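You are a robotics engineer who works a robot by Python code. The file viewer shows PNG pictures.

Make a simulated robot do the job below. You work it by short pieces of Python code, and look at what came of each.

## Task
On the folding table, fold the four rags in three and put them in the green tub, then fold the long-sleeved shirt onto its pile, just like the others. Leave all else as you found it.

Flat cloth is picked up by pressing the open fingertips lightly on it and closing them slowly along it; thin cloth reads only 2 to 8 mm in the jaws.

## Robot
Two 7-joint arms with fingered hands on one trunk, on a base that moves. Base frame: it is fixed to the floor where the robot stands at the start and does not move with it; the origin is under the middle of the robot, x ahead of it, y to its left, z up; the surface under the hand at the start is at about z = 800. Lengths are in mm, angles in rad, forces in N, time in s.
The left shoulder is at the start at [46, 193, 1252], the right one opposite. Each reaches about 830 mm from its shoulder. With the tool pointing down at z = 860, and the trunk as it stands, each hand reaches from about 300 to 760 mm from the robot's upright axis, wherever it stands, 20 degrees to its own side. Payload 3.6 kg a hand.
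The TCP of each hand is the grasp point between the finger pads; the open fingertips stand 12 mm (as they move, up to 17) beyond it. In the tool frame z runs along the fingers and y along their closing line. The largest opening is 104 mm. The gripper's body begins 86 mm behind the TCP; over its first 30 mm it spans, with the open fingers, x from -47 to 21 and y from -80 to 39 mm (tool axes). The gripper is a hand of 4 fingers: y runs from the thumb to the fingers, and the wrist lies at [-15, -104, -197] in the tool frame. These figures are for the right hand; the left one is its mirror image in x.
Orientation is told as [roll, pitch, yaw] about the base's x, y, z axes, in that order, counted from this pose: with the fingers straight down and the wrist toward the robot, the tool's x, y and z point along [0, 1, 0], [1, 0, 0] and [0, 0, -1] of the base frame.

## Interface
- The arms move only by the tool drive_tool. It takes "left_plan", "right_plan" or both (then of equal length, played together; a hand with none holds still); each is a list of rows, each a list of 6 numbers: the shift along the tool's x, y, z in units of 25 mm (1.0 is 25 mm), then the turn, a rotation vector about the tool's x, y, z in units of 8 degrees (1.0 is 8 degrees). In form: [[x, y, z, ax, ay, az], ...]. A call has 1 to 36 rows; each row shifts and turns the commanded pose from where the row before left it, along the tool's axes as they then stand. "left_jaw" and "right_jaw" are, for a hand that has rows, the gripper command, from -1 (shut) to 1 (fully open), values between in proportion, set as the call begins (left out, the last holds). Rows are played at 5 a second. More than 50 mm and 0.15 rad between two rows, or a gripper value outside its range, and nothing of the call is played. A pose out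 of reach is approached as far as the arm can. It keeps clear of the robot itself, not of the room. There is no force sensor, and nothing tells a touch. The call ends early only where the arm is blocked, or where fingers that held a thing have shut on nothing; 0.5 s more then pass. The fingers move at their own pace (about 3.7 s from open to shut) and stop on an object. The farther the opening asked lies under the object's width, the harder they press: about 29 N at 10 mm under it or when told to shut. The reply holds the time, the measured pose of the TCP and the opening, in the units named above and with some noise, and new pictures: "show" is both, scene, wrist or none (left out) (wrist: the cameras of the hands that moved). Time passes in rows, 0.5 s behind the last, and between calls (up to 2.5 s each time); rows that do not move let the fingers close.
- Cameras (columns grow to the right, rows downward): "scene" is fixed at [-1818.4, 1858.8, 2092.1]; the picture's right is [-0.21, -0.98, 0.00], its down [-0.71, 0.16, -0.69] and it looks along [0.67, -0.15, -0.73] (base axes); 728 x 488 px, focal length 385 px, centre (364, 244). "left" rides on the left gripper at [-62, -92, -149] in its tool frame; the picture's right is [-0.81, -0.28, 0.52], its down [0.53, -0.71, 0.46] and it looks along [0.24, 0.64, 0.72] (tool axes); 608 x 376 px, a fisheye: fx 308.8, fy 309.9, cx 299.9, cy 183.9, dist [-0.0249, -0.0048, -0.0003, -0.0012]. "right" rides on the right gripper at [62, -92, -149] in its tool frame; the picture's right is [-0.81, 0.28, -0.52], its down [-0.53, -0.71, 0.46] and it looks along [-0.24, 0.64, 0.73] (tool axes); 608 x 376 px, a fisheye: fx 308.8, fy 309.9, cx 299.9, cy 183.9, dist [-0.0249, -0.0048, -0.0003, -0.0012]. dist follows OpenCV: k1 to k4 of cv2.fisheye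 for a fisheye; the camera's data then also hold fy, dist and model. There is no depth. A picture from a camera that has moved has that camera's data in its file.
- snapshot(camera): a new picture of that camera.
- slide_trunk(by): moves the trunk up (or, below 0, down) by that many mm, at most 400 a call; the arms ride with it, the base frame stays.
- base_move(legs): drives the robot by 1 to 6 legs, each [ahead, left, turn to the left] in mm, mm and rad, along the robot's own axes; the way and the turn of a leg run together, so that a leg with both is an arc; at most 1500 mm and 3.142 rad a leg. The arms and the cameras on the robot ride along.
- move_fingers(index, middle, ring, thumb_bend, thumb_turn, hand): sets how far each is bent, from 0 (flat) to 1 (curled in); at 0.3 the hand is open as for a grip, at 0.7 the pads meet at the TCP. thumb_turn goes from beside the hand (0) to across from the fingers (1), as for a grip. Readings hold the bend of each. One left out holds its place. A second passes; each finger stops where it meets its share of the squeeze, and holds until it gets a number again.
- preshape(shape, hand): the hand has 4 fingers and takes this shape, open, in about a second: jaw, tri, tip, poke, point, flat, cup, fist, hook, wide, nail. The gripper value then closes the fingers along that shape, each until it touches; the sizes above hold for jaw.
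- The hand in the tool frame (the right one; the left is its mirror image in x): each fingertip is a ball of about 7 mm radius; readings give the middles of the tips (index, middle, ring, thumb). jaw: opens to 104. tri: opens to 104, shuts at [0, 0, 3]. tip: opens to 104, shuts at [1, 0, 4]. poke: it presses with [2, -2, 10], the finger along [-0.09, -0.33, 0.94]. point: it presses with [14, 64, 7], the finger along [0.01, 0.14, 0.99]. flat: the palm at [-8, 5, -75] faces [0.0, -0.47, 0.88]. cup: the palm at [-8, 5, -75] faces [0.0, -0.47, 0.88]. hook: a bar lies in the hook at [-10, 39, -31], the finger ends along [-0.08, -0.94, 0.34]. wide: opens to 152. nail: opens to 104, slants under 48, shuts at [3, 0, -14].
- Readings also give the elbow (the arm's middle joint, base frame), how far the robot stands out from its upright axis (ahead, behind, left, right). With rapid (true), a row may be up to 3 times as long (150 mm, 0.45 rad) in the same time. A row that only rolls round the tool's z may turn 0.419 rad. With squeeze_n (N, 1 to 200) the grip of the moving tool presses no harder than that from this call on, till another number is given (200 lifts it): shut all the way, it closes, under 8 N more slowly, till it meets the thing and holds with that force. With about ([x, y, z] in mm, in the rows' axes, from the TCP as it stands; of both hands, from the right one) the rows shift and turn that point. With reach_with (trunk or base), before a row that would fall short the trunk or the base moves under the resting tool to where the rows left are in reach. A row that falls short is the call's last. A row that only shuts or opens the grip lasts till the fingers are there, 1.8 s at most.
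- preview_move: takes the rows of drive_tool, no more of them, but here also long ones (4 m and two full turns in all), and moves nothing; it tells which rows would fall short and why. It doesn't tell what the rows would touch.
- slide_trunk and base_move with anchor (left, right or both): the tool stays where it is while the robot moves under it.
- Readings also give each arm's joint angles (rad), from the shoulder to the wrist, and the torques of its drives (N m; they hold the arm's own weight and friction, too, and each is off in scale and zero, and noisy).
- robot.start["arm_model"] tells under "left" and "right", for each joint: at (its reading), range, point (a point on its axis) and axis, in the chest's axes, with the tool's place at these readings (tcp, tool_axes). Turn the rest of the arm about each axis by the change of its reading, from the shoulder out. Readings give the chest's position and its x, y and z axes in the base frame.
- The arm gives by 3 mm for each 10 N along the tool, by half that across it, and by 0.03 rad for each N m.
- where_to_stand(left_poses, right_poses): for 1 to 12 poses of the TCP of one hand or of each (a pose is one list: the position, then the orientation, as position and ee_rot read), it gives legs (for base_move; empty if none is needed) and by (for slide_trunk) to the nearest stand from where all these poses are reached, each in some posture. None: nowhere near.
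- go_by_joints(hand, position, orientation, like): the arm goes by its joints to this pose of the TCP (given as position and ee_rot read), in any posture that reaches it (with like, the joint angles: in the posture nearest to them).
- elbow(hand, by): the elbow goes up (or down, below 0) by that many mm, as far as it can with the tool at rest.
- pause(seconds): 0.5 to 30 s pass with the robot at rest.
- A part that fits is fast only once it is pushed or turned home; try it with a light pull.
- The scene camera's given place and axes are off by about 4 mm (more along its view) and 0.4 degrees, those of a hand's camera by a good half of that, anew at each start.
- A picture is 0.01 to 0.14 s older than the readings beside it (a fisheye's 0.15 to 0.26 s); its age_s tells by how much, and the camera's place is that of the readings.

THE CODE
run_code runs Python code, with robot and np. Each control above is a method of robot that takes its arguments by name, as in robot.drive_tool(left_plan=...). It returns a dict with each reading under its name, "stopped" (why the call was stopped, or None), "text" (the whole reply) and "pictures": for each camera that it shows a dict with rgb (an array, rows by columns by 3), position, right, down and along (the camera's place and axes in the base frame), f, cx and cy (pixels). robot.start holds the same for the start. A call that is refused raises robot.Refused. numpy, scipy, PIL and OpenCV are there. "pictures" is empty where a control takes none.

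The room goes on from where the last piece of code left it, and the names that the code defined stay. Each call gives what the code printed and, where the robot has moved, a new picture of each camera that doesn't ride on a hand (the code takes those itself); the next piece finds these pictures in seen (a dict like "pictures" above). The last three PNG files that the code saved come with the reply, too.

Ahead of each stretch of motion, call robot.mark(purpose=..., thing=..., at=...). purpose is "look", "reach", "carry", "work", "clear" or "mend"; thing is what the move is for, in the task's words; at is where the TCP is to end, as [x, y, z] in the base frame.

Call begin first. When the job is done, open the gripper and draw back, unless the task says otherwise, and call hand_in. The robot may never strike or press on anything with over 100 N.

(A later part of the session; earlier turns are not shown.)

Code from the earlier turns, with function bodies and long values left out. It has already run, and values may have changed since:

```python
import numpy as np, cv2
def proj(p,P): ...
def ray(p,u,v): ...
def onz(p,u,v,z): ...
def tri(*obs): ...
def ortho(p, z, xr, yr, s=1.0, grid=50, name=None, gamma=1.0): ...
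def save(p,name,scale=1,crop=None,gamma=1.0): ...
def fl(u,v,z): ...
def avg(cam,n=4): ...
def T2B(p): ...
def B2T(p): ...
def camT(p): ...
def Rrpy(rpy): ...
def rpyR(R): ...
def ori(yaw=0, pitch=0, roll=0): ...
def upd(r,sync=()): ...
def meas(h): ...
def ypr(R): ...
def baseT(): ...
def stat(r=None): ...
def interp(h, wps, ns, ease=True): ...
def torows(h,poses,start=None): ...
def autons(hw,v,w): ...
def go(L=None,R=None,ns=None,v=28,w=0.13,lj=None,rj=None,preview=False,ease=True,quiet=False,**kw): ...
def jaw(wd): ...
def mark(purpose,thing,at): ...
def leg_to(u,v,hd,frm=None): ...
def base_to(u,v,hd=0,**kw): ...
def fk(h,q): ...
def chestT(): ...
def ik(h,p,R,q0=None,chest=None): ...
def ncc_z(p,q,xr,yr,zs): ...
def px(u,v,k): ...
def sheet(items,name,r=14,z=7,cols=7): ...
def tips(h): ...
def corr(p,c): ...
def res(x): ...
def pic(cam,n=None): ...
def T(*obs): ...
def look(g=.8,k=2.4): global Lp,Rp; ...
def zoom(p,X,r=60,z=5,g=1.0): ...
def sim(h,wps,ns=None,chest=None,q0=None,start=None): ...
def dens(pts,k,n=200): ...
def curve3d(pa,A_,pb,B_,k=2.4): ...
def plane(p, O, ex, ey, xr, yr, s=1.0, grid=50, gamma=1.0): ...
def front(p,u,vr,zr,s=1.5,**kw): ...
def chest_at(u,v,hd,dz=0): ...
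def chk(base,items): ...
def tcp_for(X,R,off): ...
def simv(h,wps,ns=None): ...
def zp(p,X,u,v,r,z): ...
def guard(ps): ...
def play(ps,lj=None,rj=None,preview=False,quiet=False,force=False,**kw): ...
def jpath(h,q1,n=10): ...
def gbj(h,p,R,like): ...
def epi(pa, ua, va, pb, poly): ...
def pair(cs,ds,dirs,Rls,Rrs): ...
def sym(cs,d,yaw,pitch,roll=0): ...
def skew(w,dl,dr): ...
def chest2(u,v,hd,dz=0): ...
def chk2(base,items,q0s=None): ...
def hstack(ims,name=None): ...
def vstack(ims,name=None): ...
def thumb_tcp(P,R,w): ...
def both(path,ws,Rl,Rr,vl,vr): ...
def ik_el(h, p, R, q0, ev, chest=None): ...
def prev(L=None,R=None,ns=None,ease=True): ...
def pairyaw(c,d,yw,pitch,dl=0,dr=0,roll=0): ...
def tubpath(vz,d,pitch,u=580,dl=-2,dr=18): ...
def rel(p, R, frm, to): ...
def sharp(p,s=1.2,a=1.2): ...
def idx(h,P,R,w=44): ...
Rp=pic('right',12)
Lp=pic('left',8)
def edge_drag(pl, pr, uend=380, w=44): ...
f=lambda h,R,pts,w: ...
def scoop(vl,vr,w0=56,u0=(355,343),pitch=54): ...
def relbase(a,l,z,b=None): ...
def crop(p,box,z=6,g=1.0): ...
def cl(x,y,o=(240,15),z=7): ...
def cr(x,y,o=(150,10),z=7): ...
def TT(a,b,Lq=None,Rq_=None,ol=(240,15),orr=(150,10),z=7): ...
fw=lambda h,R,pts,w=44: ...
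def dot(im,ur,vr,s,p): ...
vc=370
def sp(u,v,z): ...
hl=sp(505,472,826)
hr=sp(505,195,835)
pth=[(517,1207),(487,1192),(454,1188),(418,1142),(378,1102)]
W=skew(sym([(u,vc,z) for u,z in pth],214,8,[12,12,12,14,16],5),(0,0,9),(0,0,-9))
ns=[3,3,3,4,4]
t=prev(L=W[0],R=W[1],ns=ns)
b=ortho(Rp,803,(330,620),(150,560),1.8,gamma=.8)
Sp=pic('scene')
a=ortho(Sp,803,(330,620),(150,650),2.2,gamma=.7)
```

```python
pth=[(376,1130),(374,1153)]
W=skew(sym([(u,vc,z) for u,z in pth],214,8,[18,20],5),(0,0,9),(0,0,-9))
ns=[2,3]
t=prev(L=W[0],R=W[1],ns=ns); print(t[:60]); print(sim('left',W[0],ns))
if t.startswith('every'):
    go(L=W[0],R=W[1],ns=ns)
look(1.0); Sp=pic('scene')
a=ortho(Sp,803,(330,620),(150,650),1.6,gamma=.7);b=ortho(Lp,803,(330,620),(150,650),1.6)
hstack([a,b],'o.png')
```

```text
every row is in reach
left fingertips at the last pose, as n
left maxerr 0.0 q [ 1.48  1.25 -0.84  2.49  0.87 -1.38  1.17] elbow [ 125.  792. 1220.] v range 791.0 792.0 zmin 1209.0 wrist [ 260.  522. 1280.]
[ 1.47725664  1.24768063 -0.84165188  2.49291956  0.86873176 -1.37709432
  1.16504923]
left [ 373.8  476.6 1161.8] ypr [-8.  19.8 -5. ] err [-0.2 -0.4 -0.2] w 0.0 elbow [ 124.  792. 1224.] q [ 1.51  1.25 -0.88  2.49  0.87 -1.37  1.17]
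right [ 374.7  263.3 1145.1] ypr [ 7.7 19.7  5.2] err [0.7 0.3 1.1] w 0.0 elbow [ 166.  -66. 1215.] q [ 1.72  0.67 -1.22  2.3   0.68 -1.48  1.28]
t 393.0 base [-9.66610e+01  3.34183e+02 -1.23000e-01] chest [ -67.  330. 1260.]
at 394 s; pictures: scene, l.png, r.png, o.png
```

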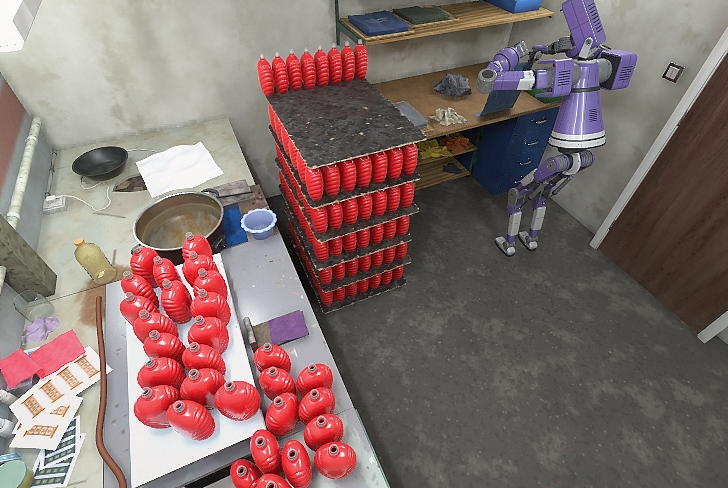

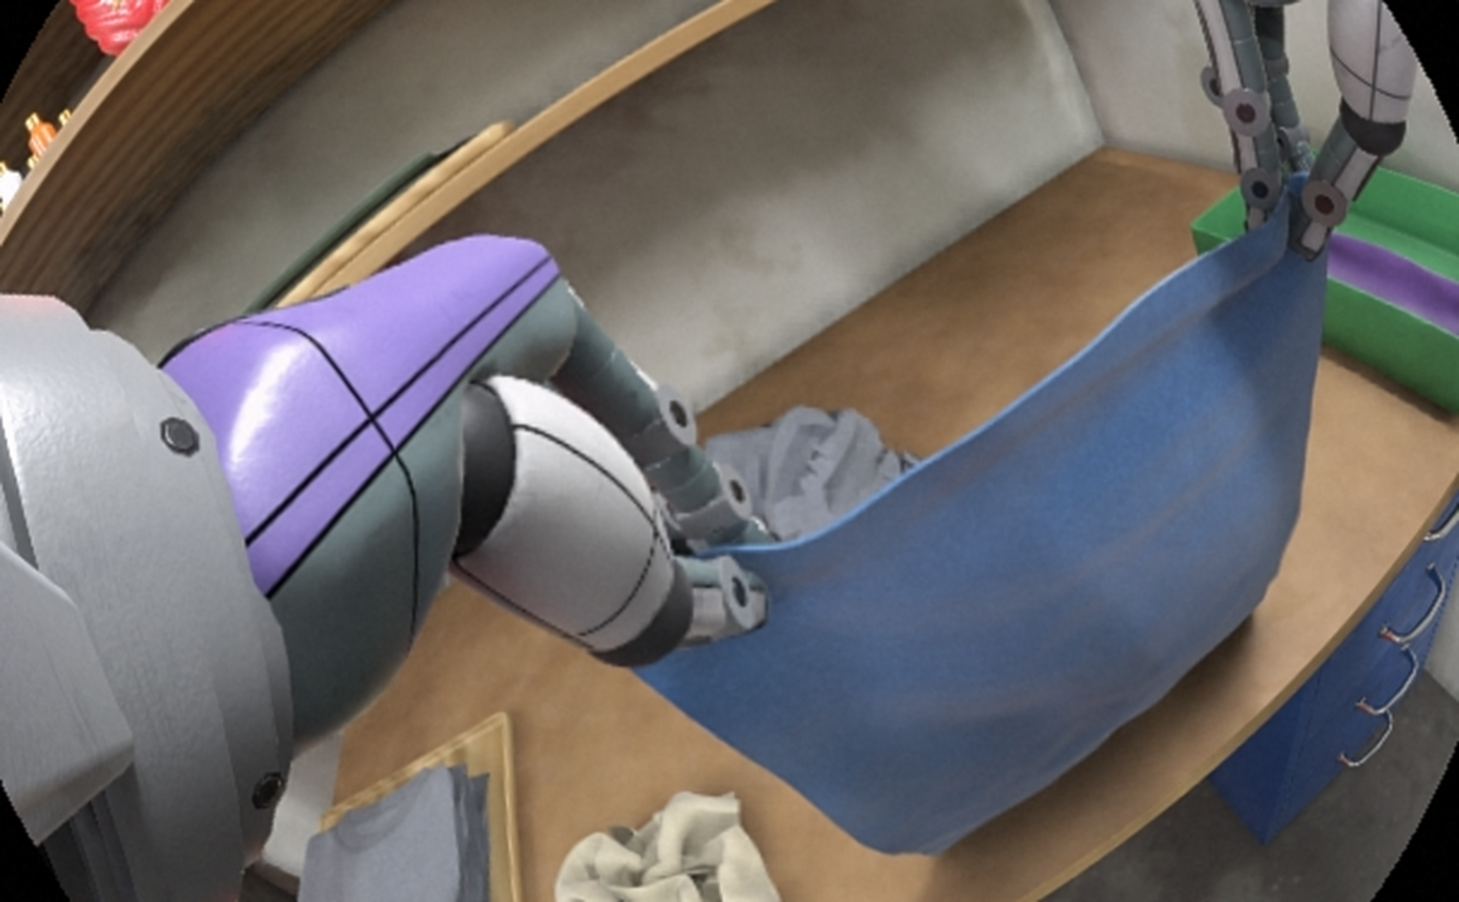

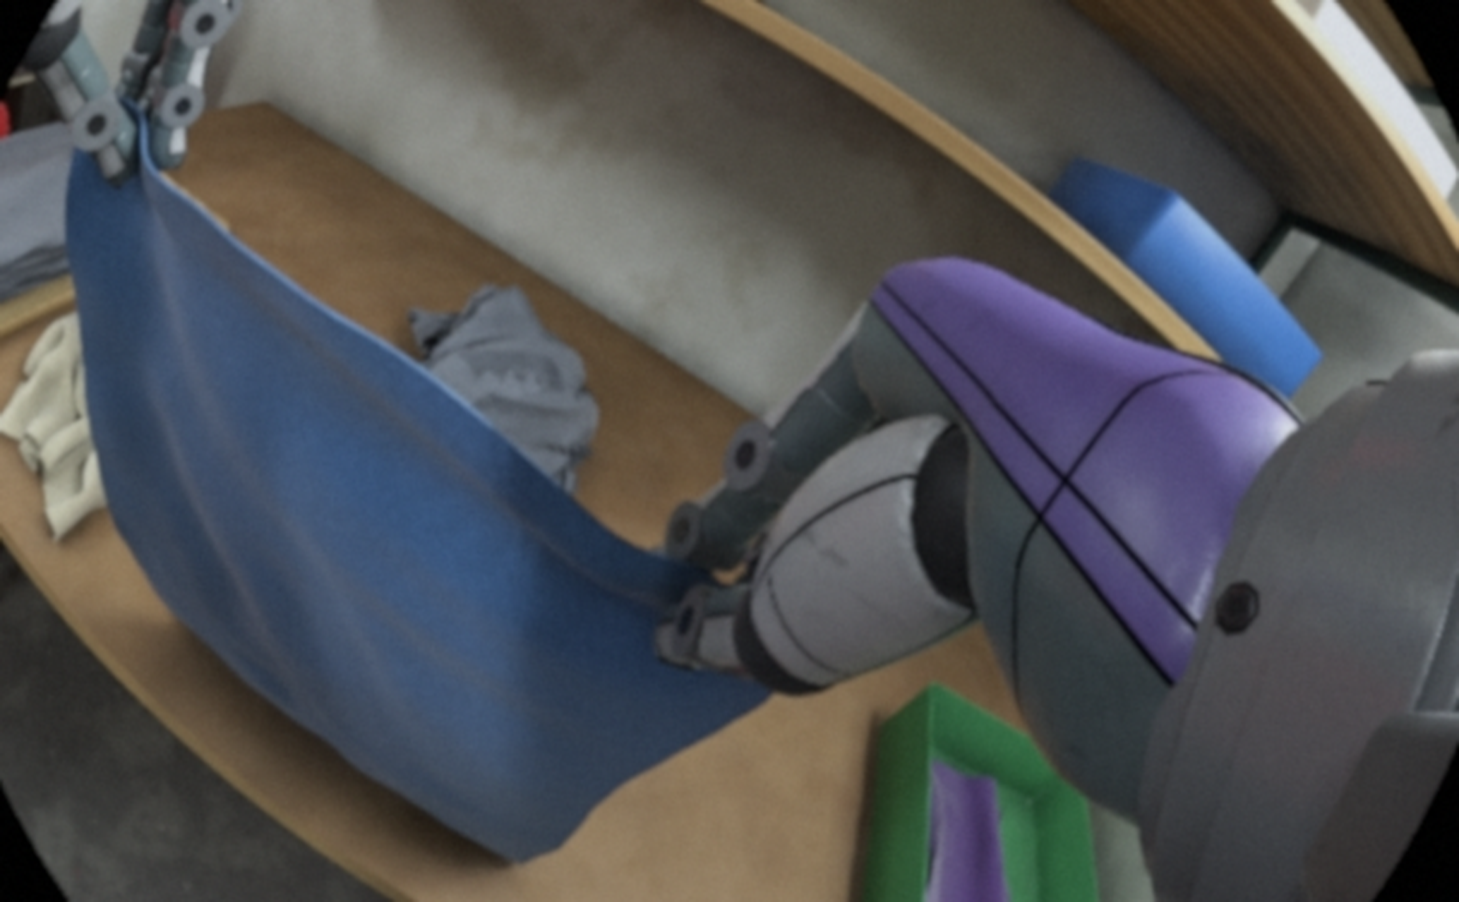

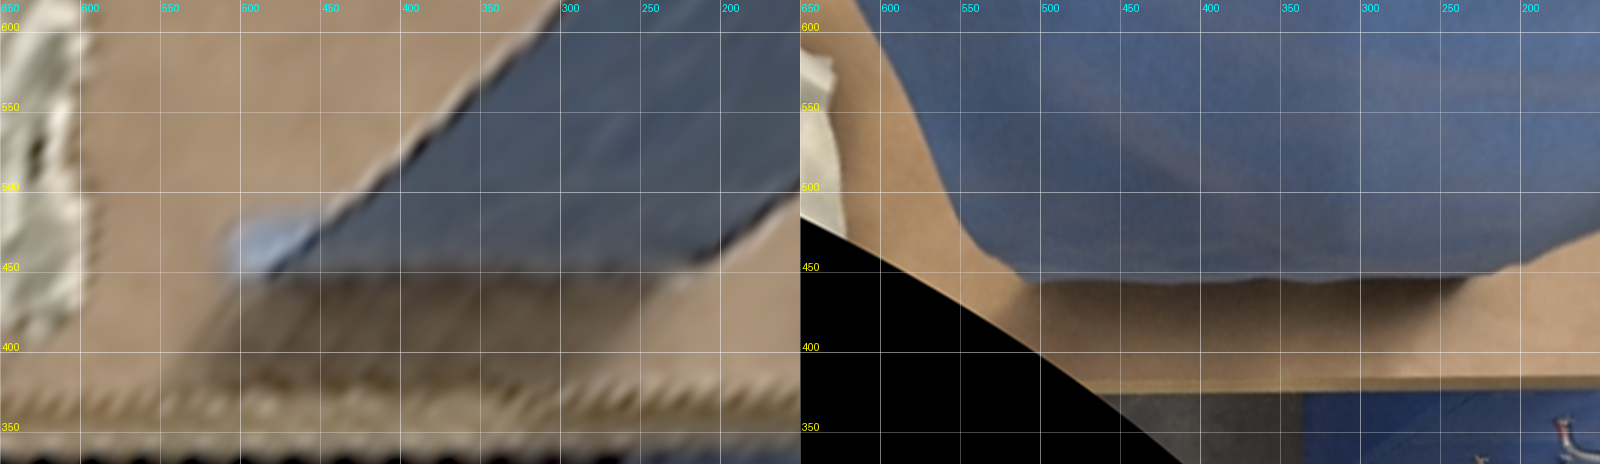

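```python
mark('work','blue rag',(494,vc,950))
pth=[(370,1096),(390,1070),(431,1032),(476,988),(494,950)]
W=skew(sym([(u,vc,z) for u,z in pth],214,8,[18,17,16,16,18],5),(0,0,9),(0,0,-9))
ns=[4,2,3,4,3]
t=prev(L=W[0],R=W[1],ns=ns); print(t[:60])
if t.startswith('every'):
    go(L=W[0],R=W[1],ns=ns)
look(1.0)
a=ortho(Lp,806,(300,560),(180,560),2);b=ortho(Rp,806,(300,560),(180,560),2,gamma=.8)
hstack([a,b],'o.png')
```

```text
every row is in reach
left fingertips at the last pose, as n
left [493.6 477.1 958.4] ypr [-8.3 17.7 -4.7] err [-0.4  0.1 -0.6] w 0.0 elbow [ 151.  749. 1134.] q [ 1.17  1.   -1.09  1.92  0.39 -0.89  1.12]
right [495.  263.4 942. ] ypr [ 7.9 17.8  5.2] err [1.  0.4 1. ] w 0.0 elbow [ 167.  -20. 1120.] q [ 1.42  0.51 -1.4   1.67  0.32 -0.92  1.19]
t 397.3 base [-9.66800e+01  3.34085e+02 -1.23000e-01] chest [ -66.  329. 1258.]
at 397 s; pictures: scene, l.png, r.png, o.png
```

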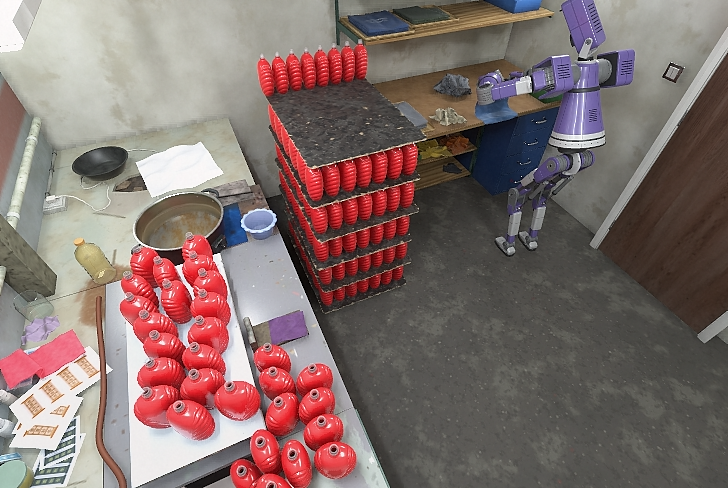

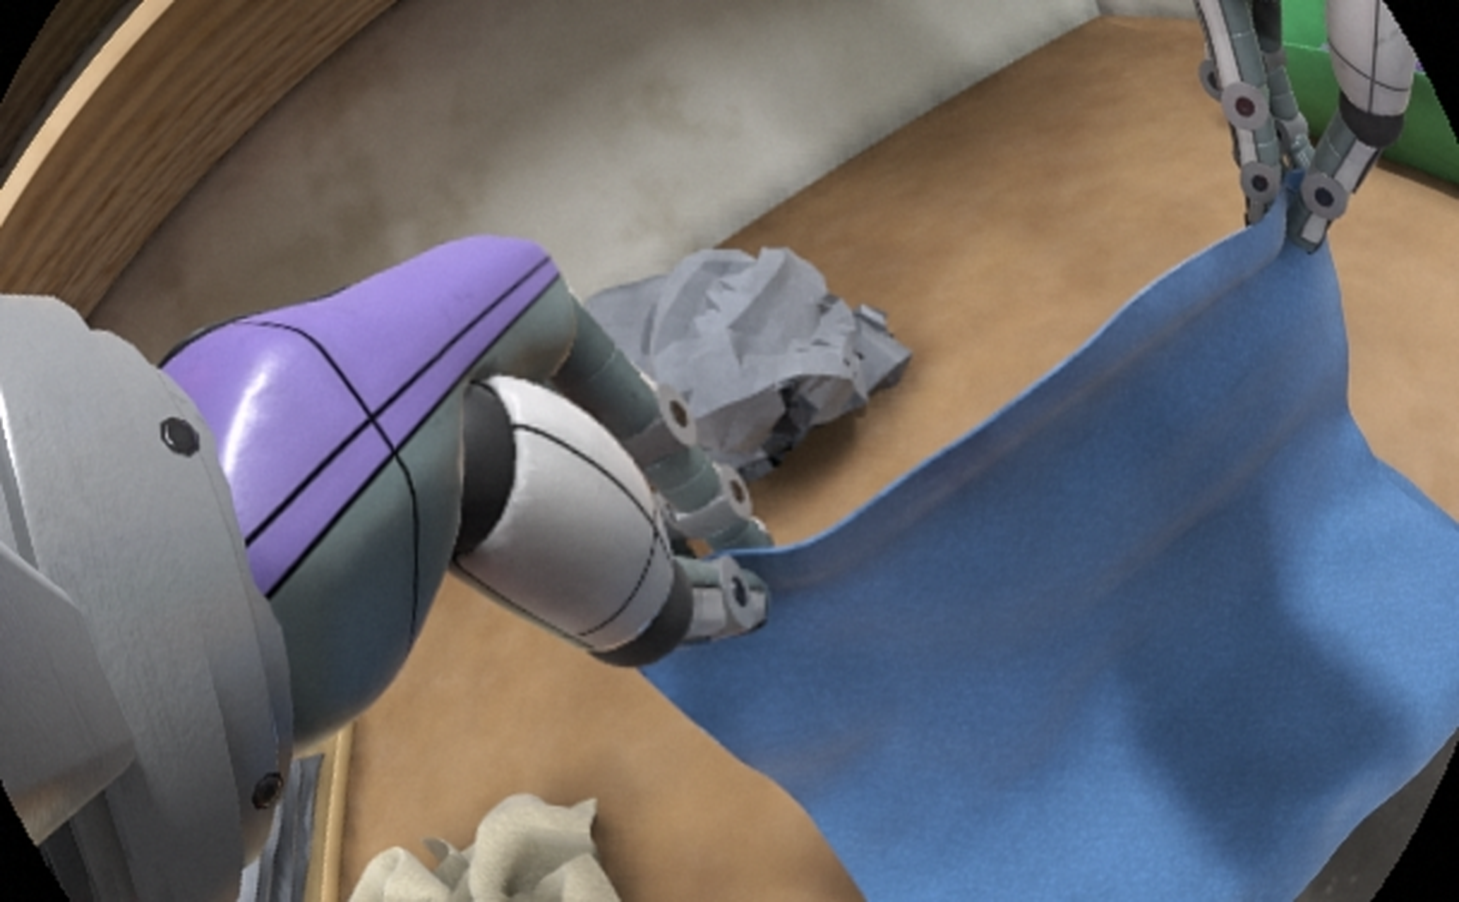

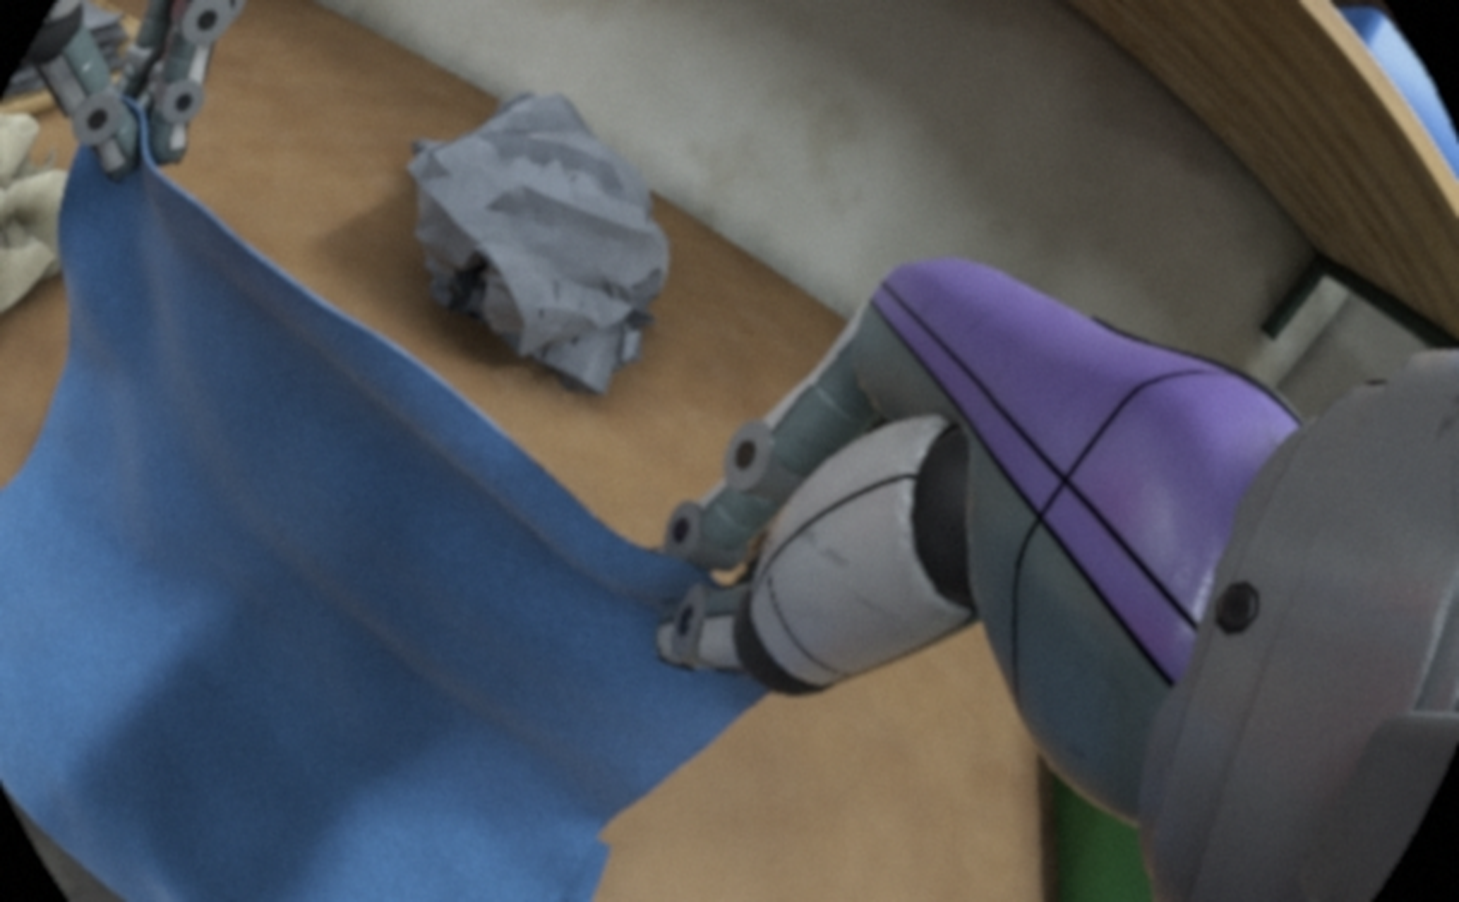

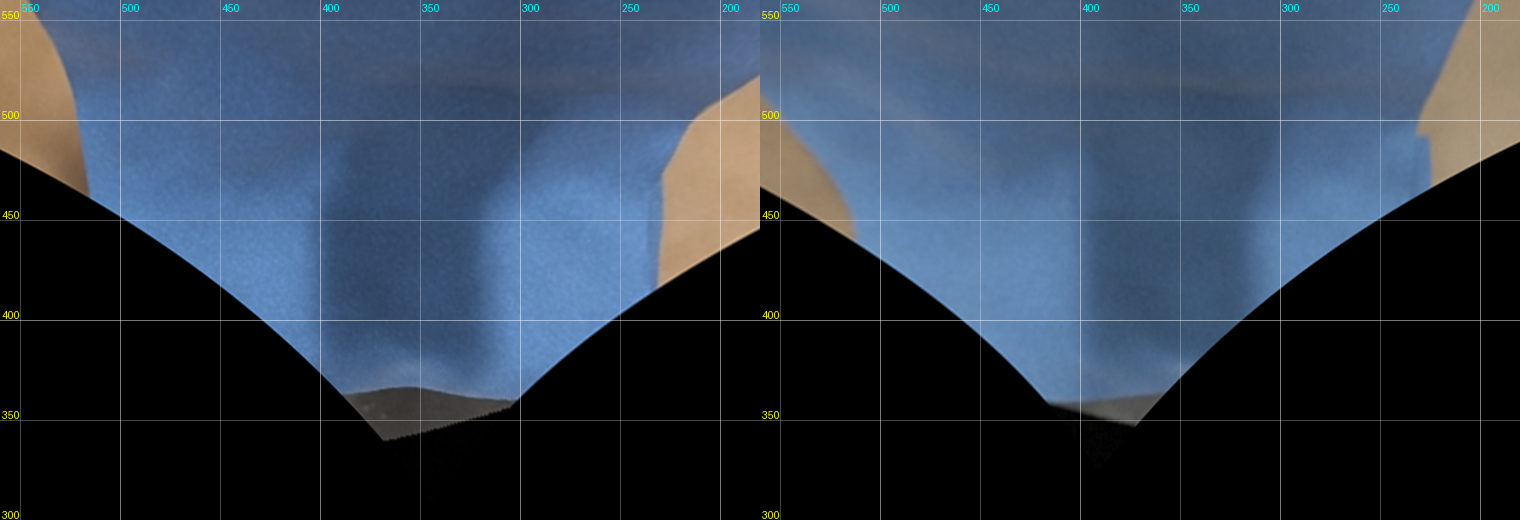

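```python
mark('work','blue rag',(370,vc,830))
pth=[(490,920),(460,889),(426,858),(394,838),(370,831)]
dl=[(0,0,9),(-2,0,7),(-4,0,5),(-6,0,2),(-7,0,0)]; dr=[(-a,-b,-c) for a,b,c in dl]
W=skew(sym([(u,vc,z) for u,z in pth],214,[8,9,10,11,12],[22,30,38,44,48],[5,4,3,1,0]),dl,dr)
ns=[2,3,3,3,3]
t=prev(L=W[0],R=W[1],ns=ns); print(t[:60]); print(sim('left',W[0],ns)); print(sim('right',W[1],ns))
if t.startswith('every'):
    go(L=W[0],R=W[1],ns=ns)
look(1.0); Sp=pic('scene')
a=ortho(Lp,812,(300,560),(180,560),2);b=ortho(Rp,812,(300,560),(180,560),2,gamma=.8)
hstack([a,b],'o.png')
```

```text
every row is in reach
left fingertips at the last pose, as n
left maxerr 0.0 q [ 0.33  0.89 -0.97  1.85 -1.36 -0.87  2.1 ] elbow [  17.  742. 1036.] v range 742.0 753.0 zmin 1036.0 wrist [208. 525. 881.]
[ 0.33048841  0.88810636 -0.96634175  1.85018305 -1.35629902 -0.87296237
  2.10345795]
right maxerr 0.0 q [ 0.75  0.58 -1.38  1.69 -1.18 -0.88  1.92] elbow [  29.  -23. 1000.] v range -25.0 -20.0 zmin 1000.0 wrist [222. 215. 881.]
[ 0.75270077  0.57559058 -1.37575745  1.68934109 -1.18465322 -0.87642603
  1.91871515]
left [362.4 476.  831.7] ypr [-12.1  47.7   0.1] err [-0.6 -1.   0.7] w 0.0 elbow [  15.  741. 1036.] q [ 0.32  0.88 -0.96  1.85 -1.35 -0.87  2.09]
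right [377.1 263.1 833.1] ypr [12.  47.9 -0.1] err [0.1 0.1 2.1] w 0.0 elbow [  28.  -23. 1000.] q [ 0.75  0.58 -1.36  1.7  -1.18 -0.87  1.9 ]
t 400.6 base [-9.66610e+01  3.34183e+02 -1.23000e-01] chest [ -67.  330. 1259.]
at 401 s; pictures: scene, l.png, r.png, o.png
```

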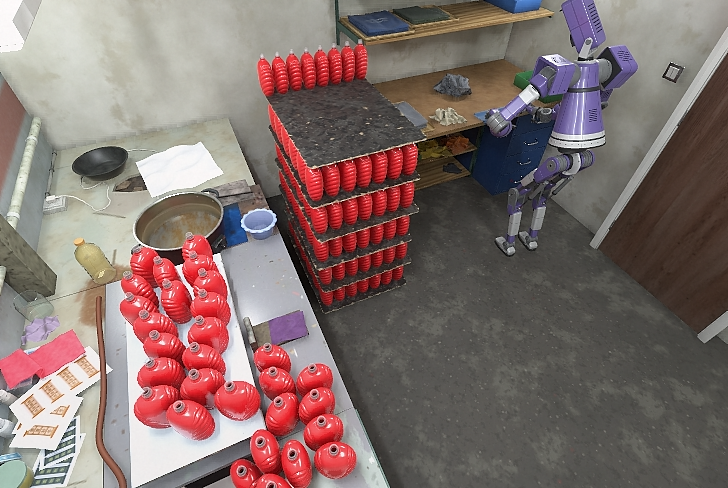

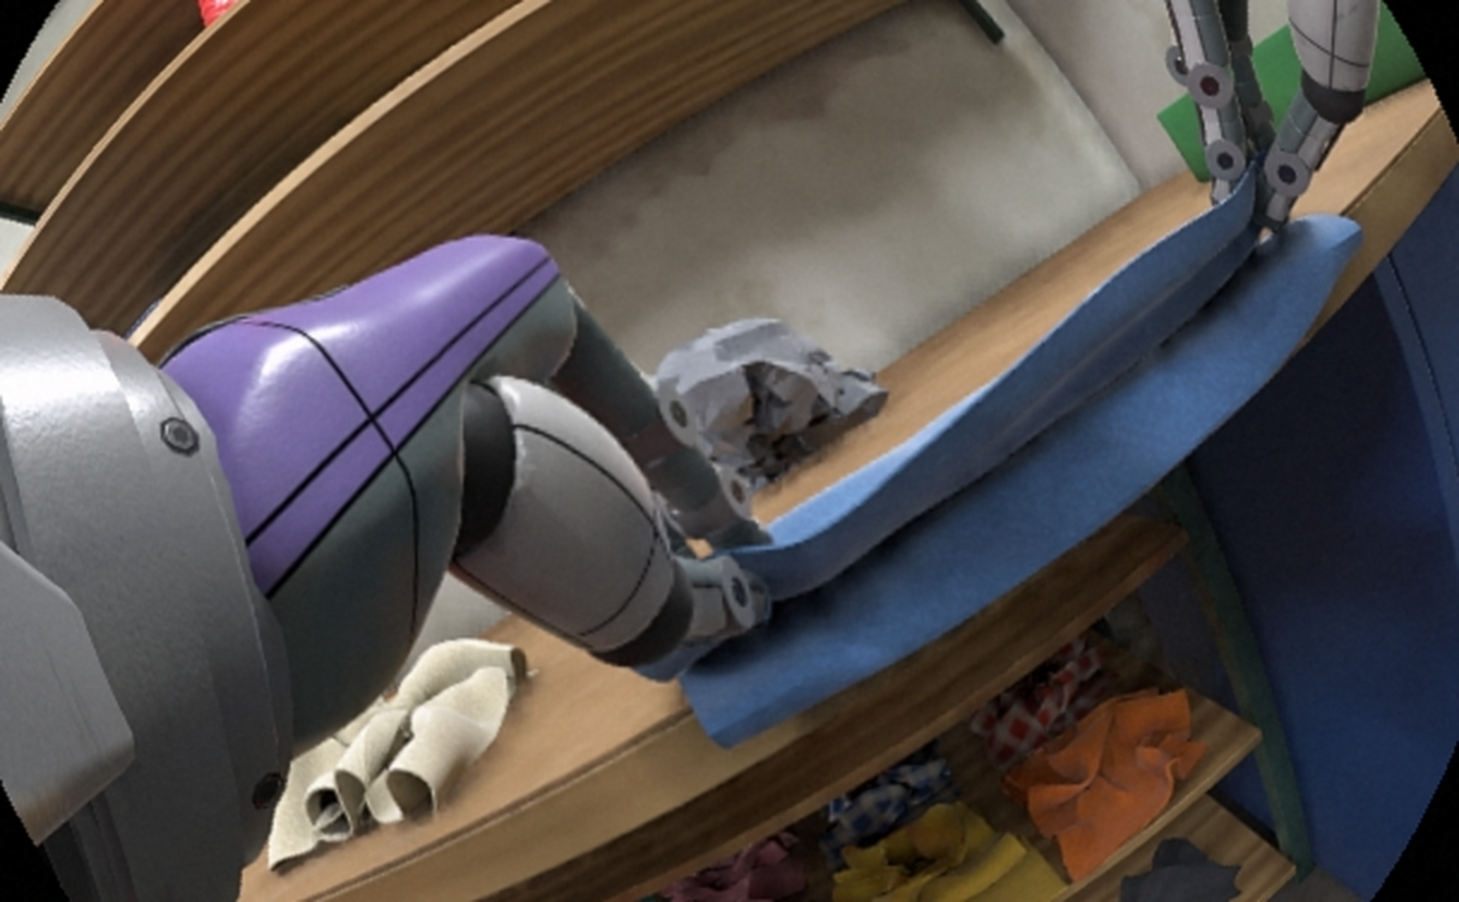

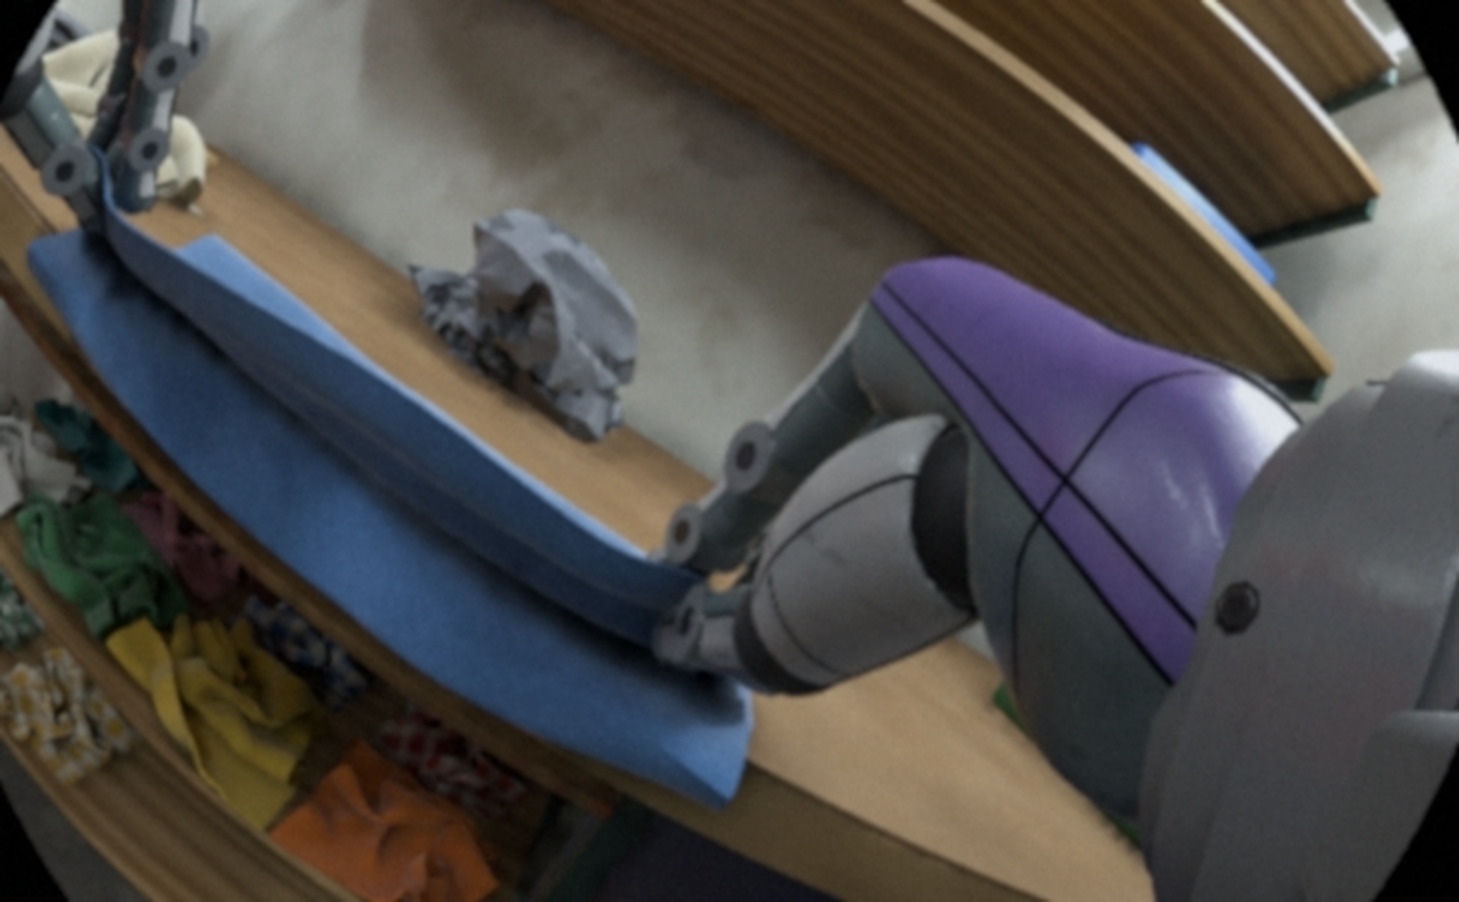

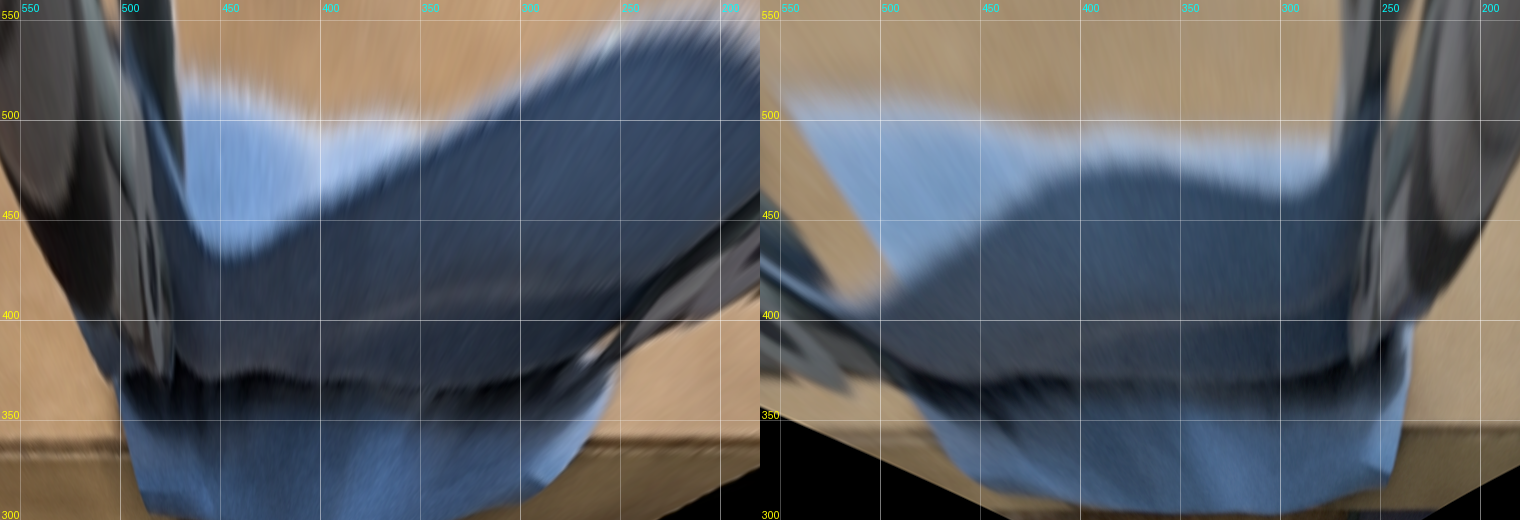

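```python
print('nearL',T((Lp,728,748,2.4),(Rp,33,275,2.4)))
print('nearR',T((Lp,1362,238,2.4),(Rp,728,803,2.4)))
for z in (815,820,825): print('farL',z,onz(Rp,215/2.4,237/2.4,z))
a=front(Lp,362,(200,560),(750,860),3.5); b=front(Rp,362,(200,560),(750,860),3.5,gamma=.8)
vstack([a,b],'o.png')
crop(Sp,(465,90,545,135),11,.7).save('r.png')
```

```text
nearL (array([364. , 502.3, 787.8]), [0.7, 0.7])
nearR (array([366.1, 229.3, 791.7]), [0.1, 0.1])
farL 815 [484.60879962 525.4290681  815.        ]
farL 820 [457.6888631  503.11512709 820.        ]
farL 825 [430.76892657 480.80118608 825.        ]
at 401 s; pictures: o.png, r.png
```

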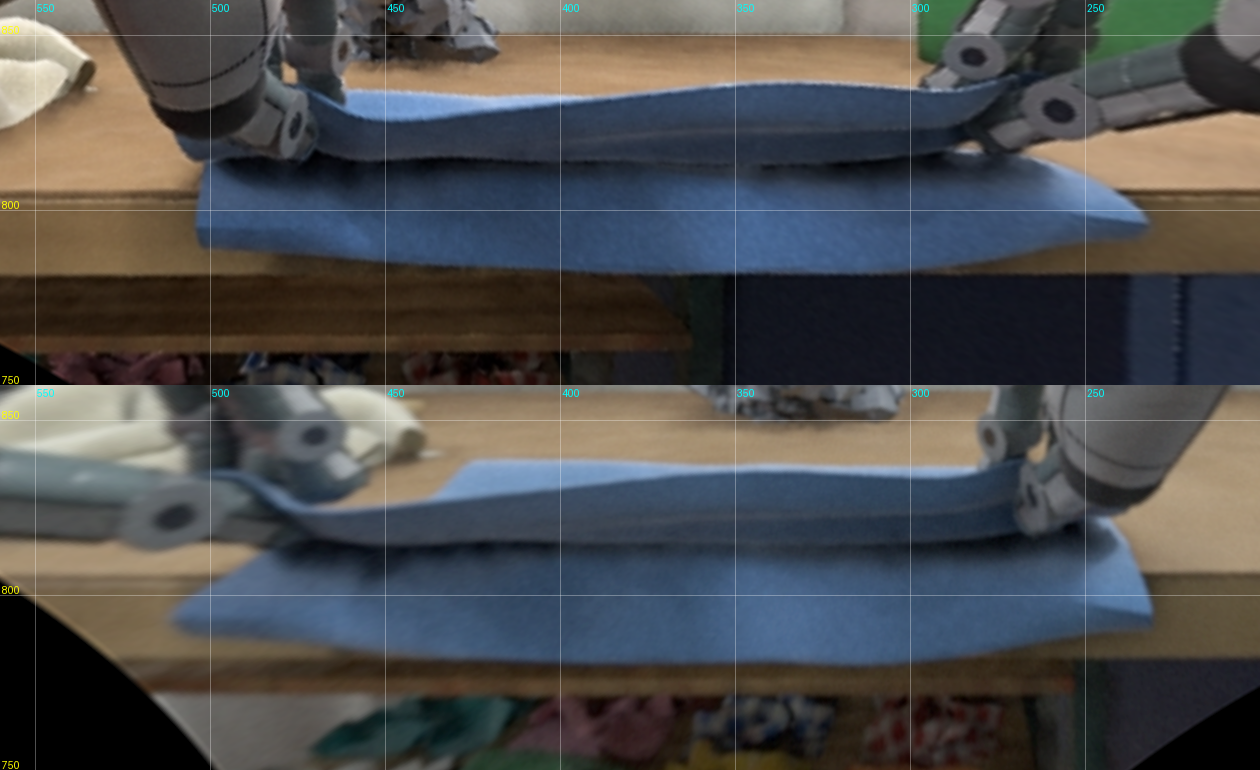

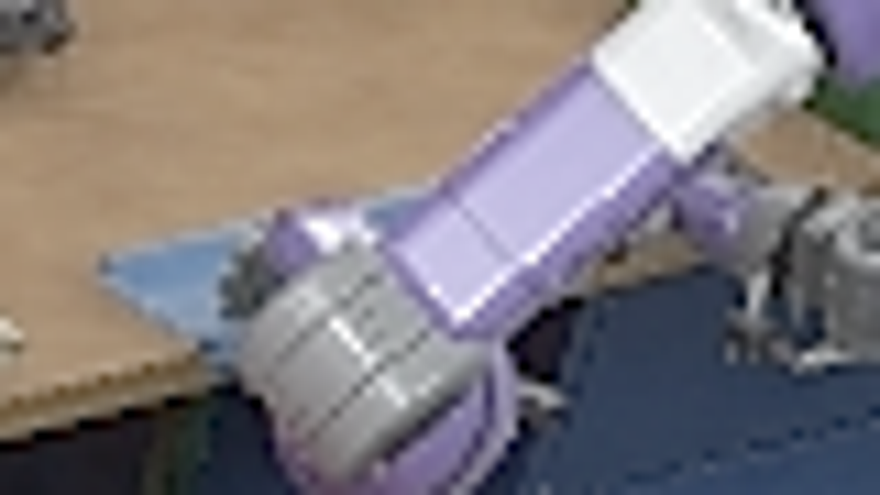

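```python
mark('reach','blue rag',(357,368,790))
def tw(u,v,z,yaw,pitch,w): R=ori(yaw,pitch,0); return (thumb_tcp((u,v,z),R,w),R)
WL=[tw(345,477,823,-12,49,12),tw(326,474,821,-12,52,28),tw(322,462,792,-12,56,48),tw(336,453,758,-12,58,62)]
WR=[tw(354,263,824,12,49,12),tw(328,266,821,12,52,28),tw(322,276,792,12,56,48),tw(336,283,758,12,58,62)]
ns=[3,3,4,4]
t=prev(L=WL,R=WR,ns=ns); print(t[:60]); print(sim('left',WL,ns)); print(sim('right',WR,ns))
if t.startswith('every'):
    go(L=WL,R=WR,ns=ns,lj=jaw(62),rj=jaw(62),ease=False)
look(1.0)
a=front(Lp,362,(200,560),(740,860),3.5); b=front(Rp,362,(200,560),(740,860),3.5,gamma=.8)
vstack([a,b],'o.png')
```

```text
every row is in reach
left fingertips at the last pose, as n
left maxerr 0.0 q [ 0.36  0.69 -1.06  1.53 -1.72 -1.04  2.37] elbow [ 15. 693. 995.] v range 693.0 744.0 zmin 995.0 wrist [193. 499. 813.]
[ 0.35846378  0.68706406 -1.05899679  1.5304653  -1.72064055 -1.03838899
  2.37268777]
right maxerr 0.0 q [ 0.69  0.43 -1.46  1.38 -1.57 -1.05  2.25] elbow [ 22.  21. 976.] v range -28.0 21.0 zmin 976.0 wrist [193. 237. 813.]
[ 0.68877324  0.42802284 -1.46475412  1.38454745 -1.57379272 -1.05251593
  2.25340227]
left [354.  448.4 793.3] ypr [-11.9  57.8  -0.1] err [-0.1 -0.8  0.9] w 61.0 elbow [ 13. 693. 995.] q [ 0.35  0.68 -1.04  1.54 -1.72 -1.03  2.37]
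right [355.2 287.2 793.2] ypr [12.6 57.8 -0.5] err [1.  0.4 0.8] w 64.3 elbow [ 18.  21. 974.] q [ 0.67  0.43 -1.44  1.39 -1.59 -1.03  2.24]
t 403.7 base [-9.66610e+01  3.34183e+02 -1.23000e-01] chest [ -66.  329. 1259.]
at 404 s; pictures: scene, l.png, r.png, o.png
```

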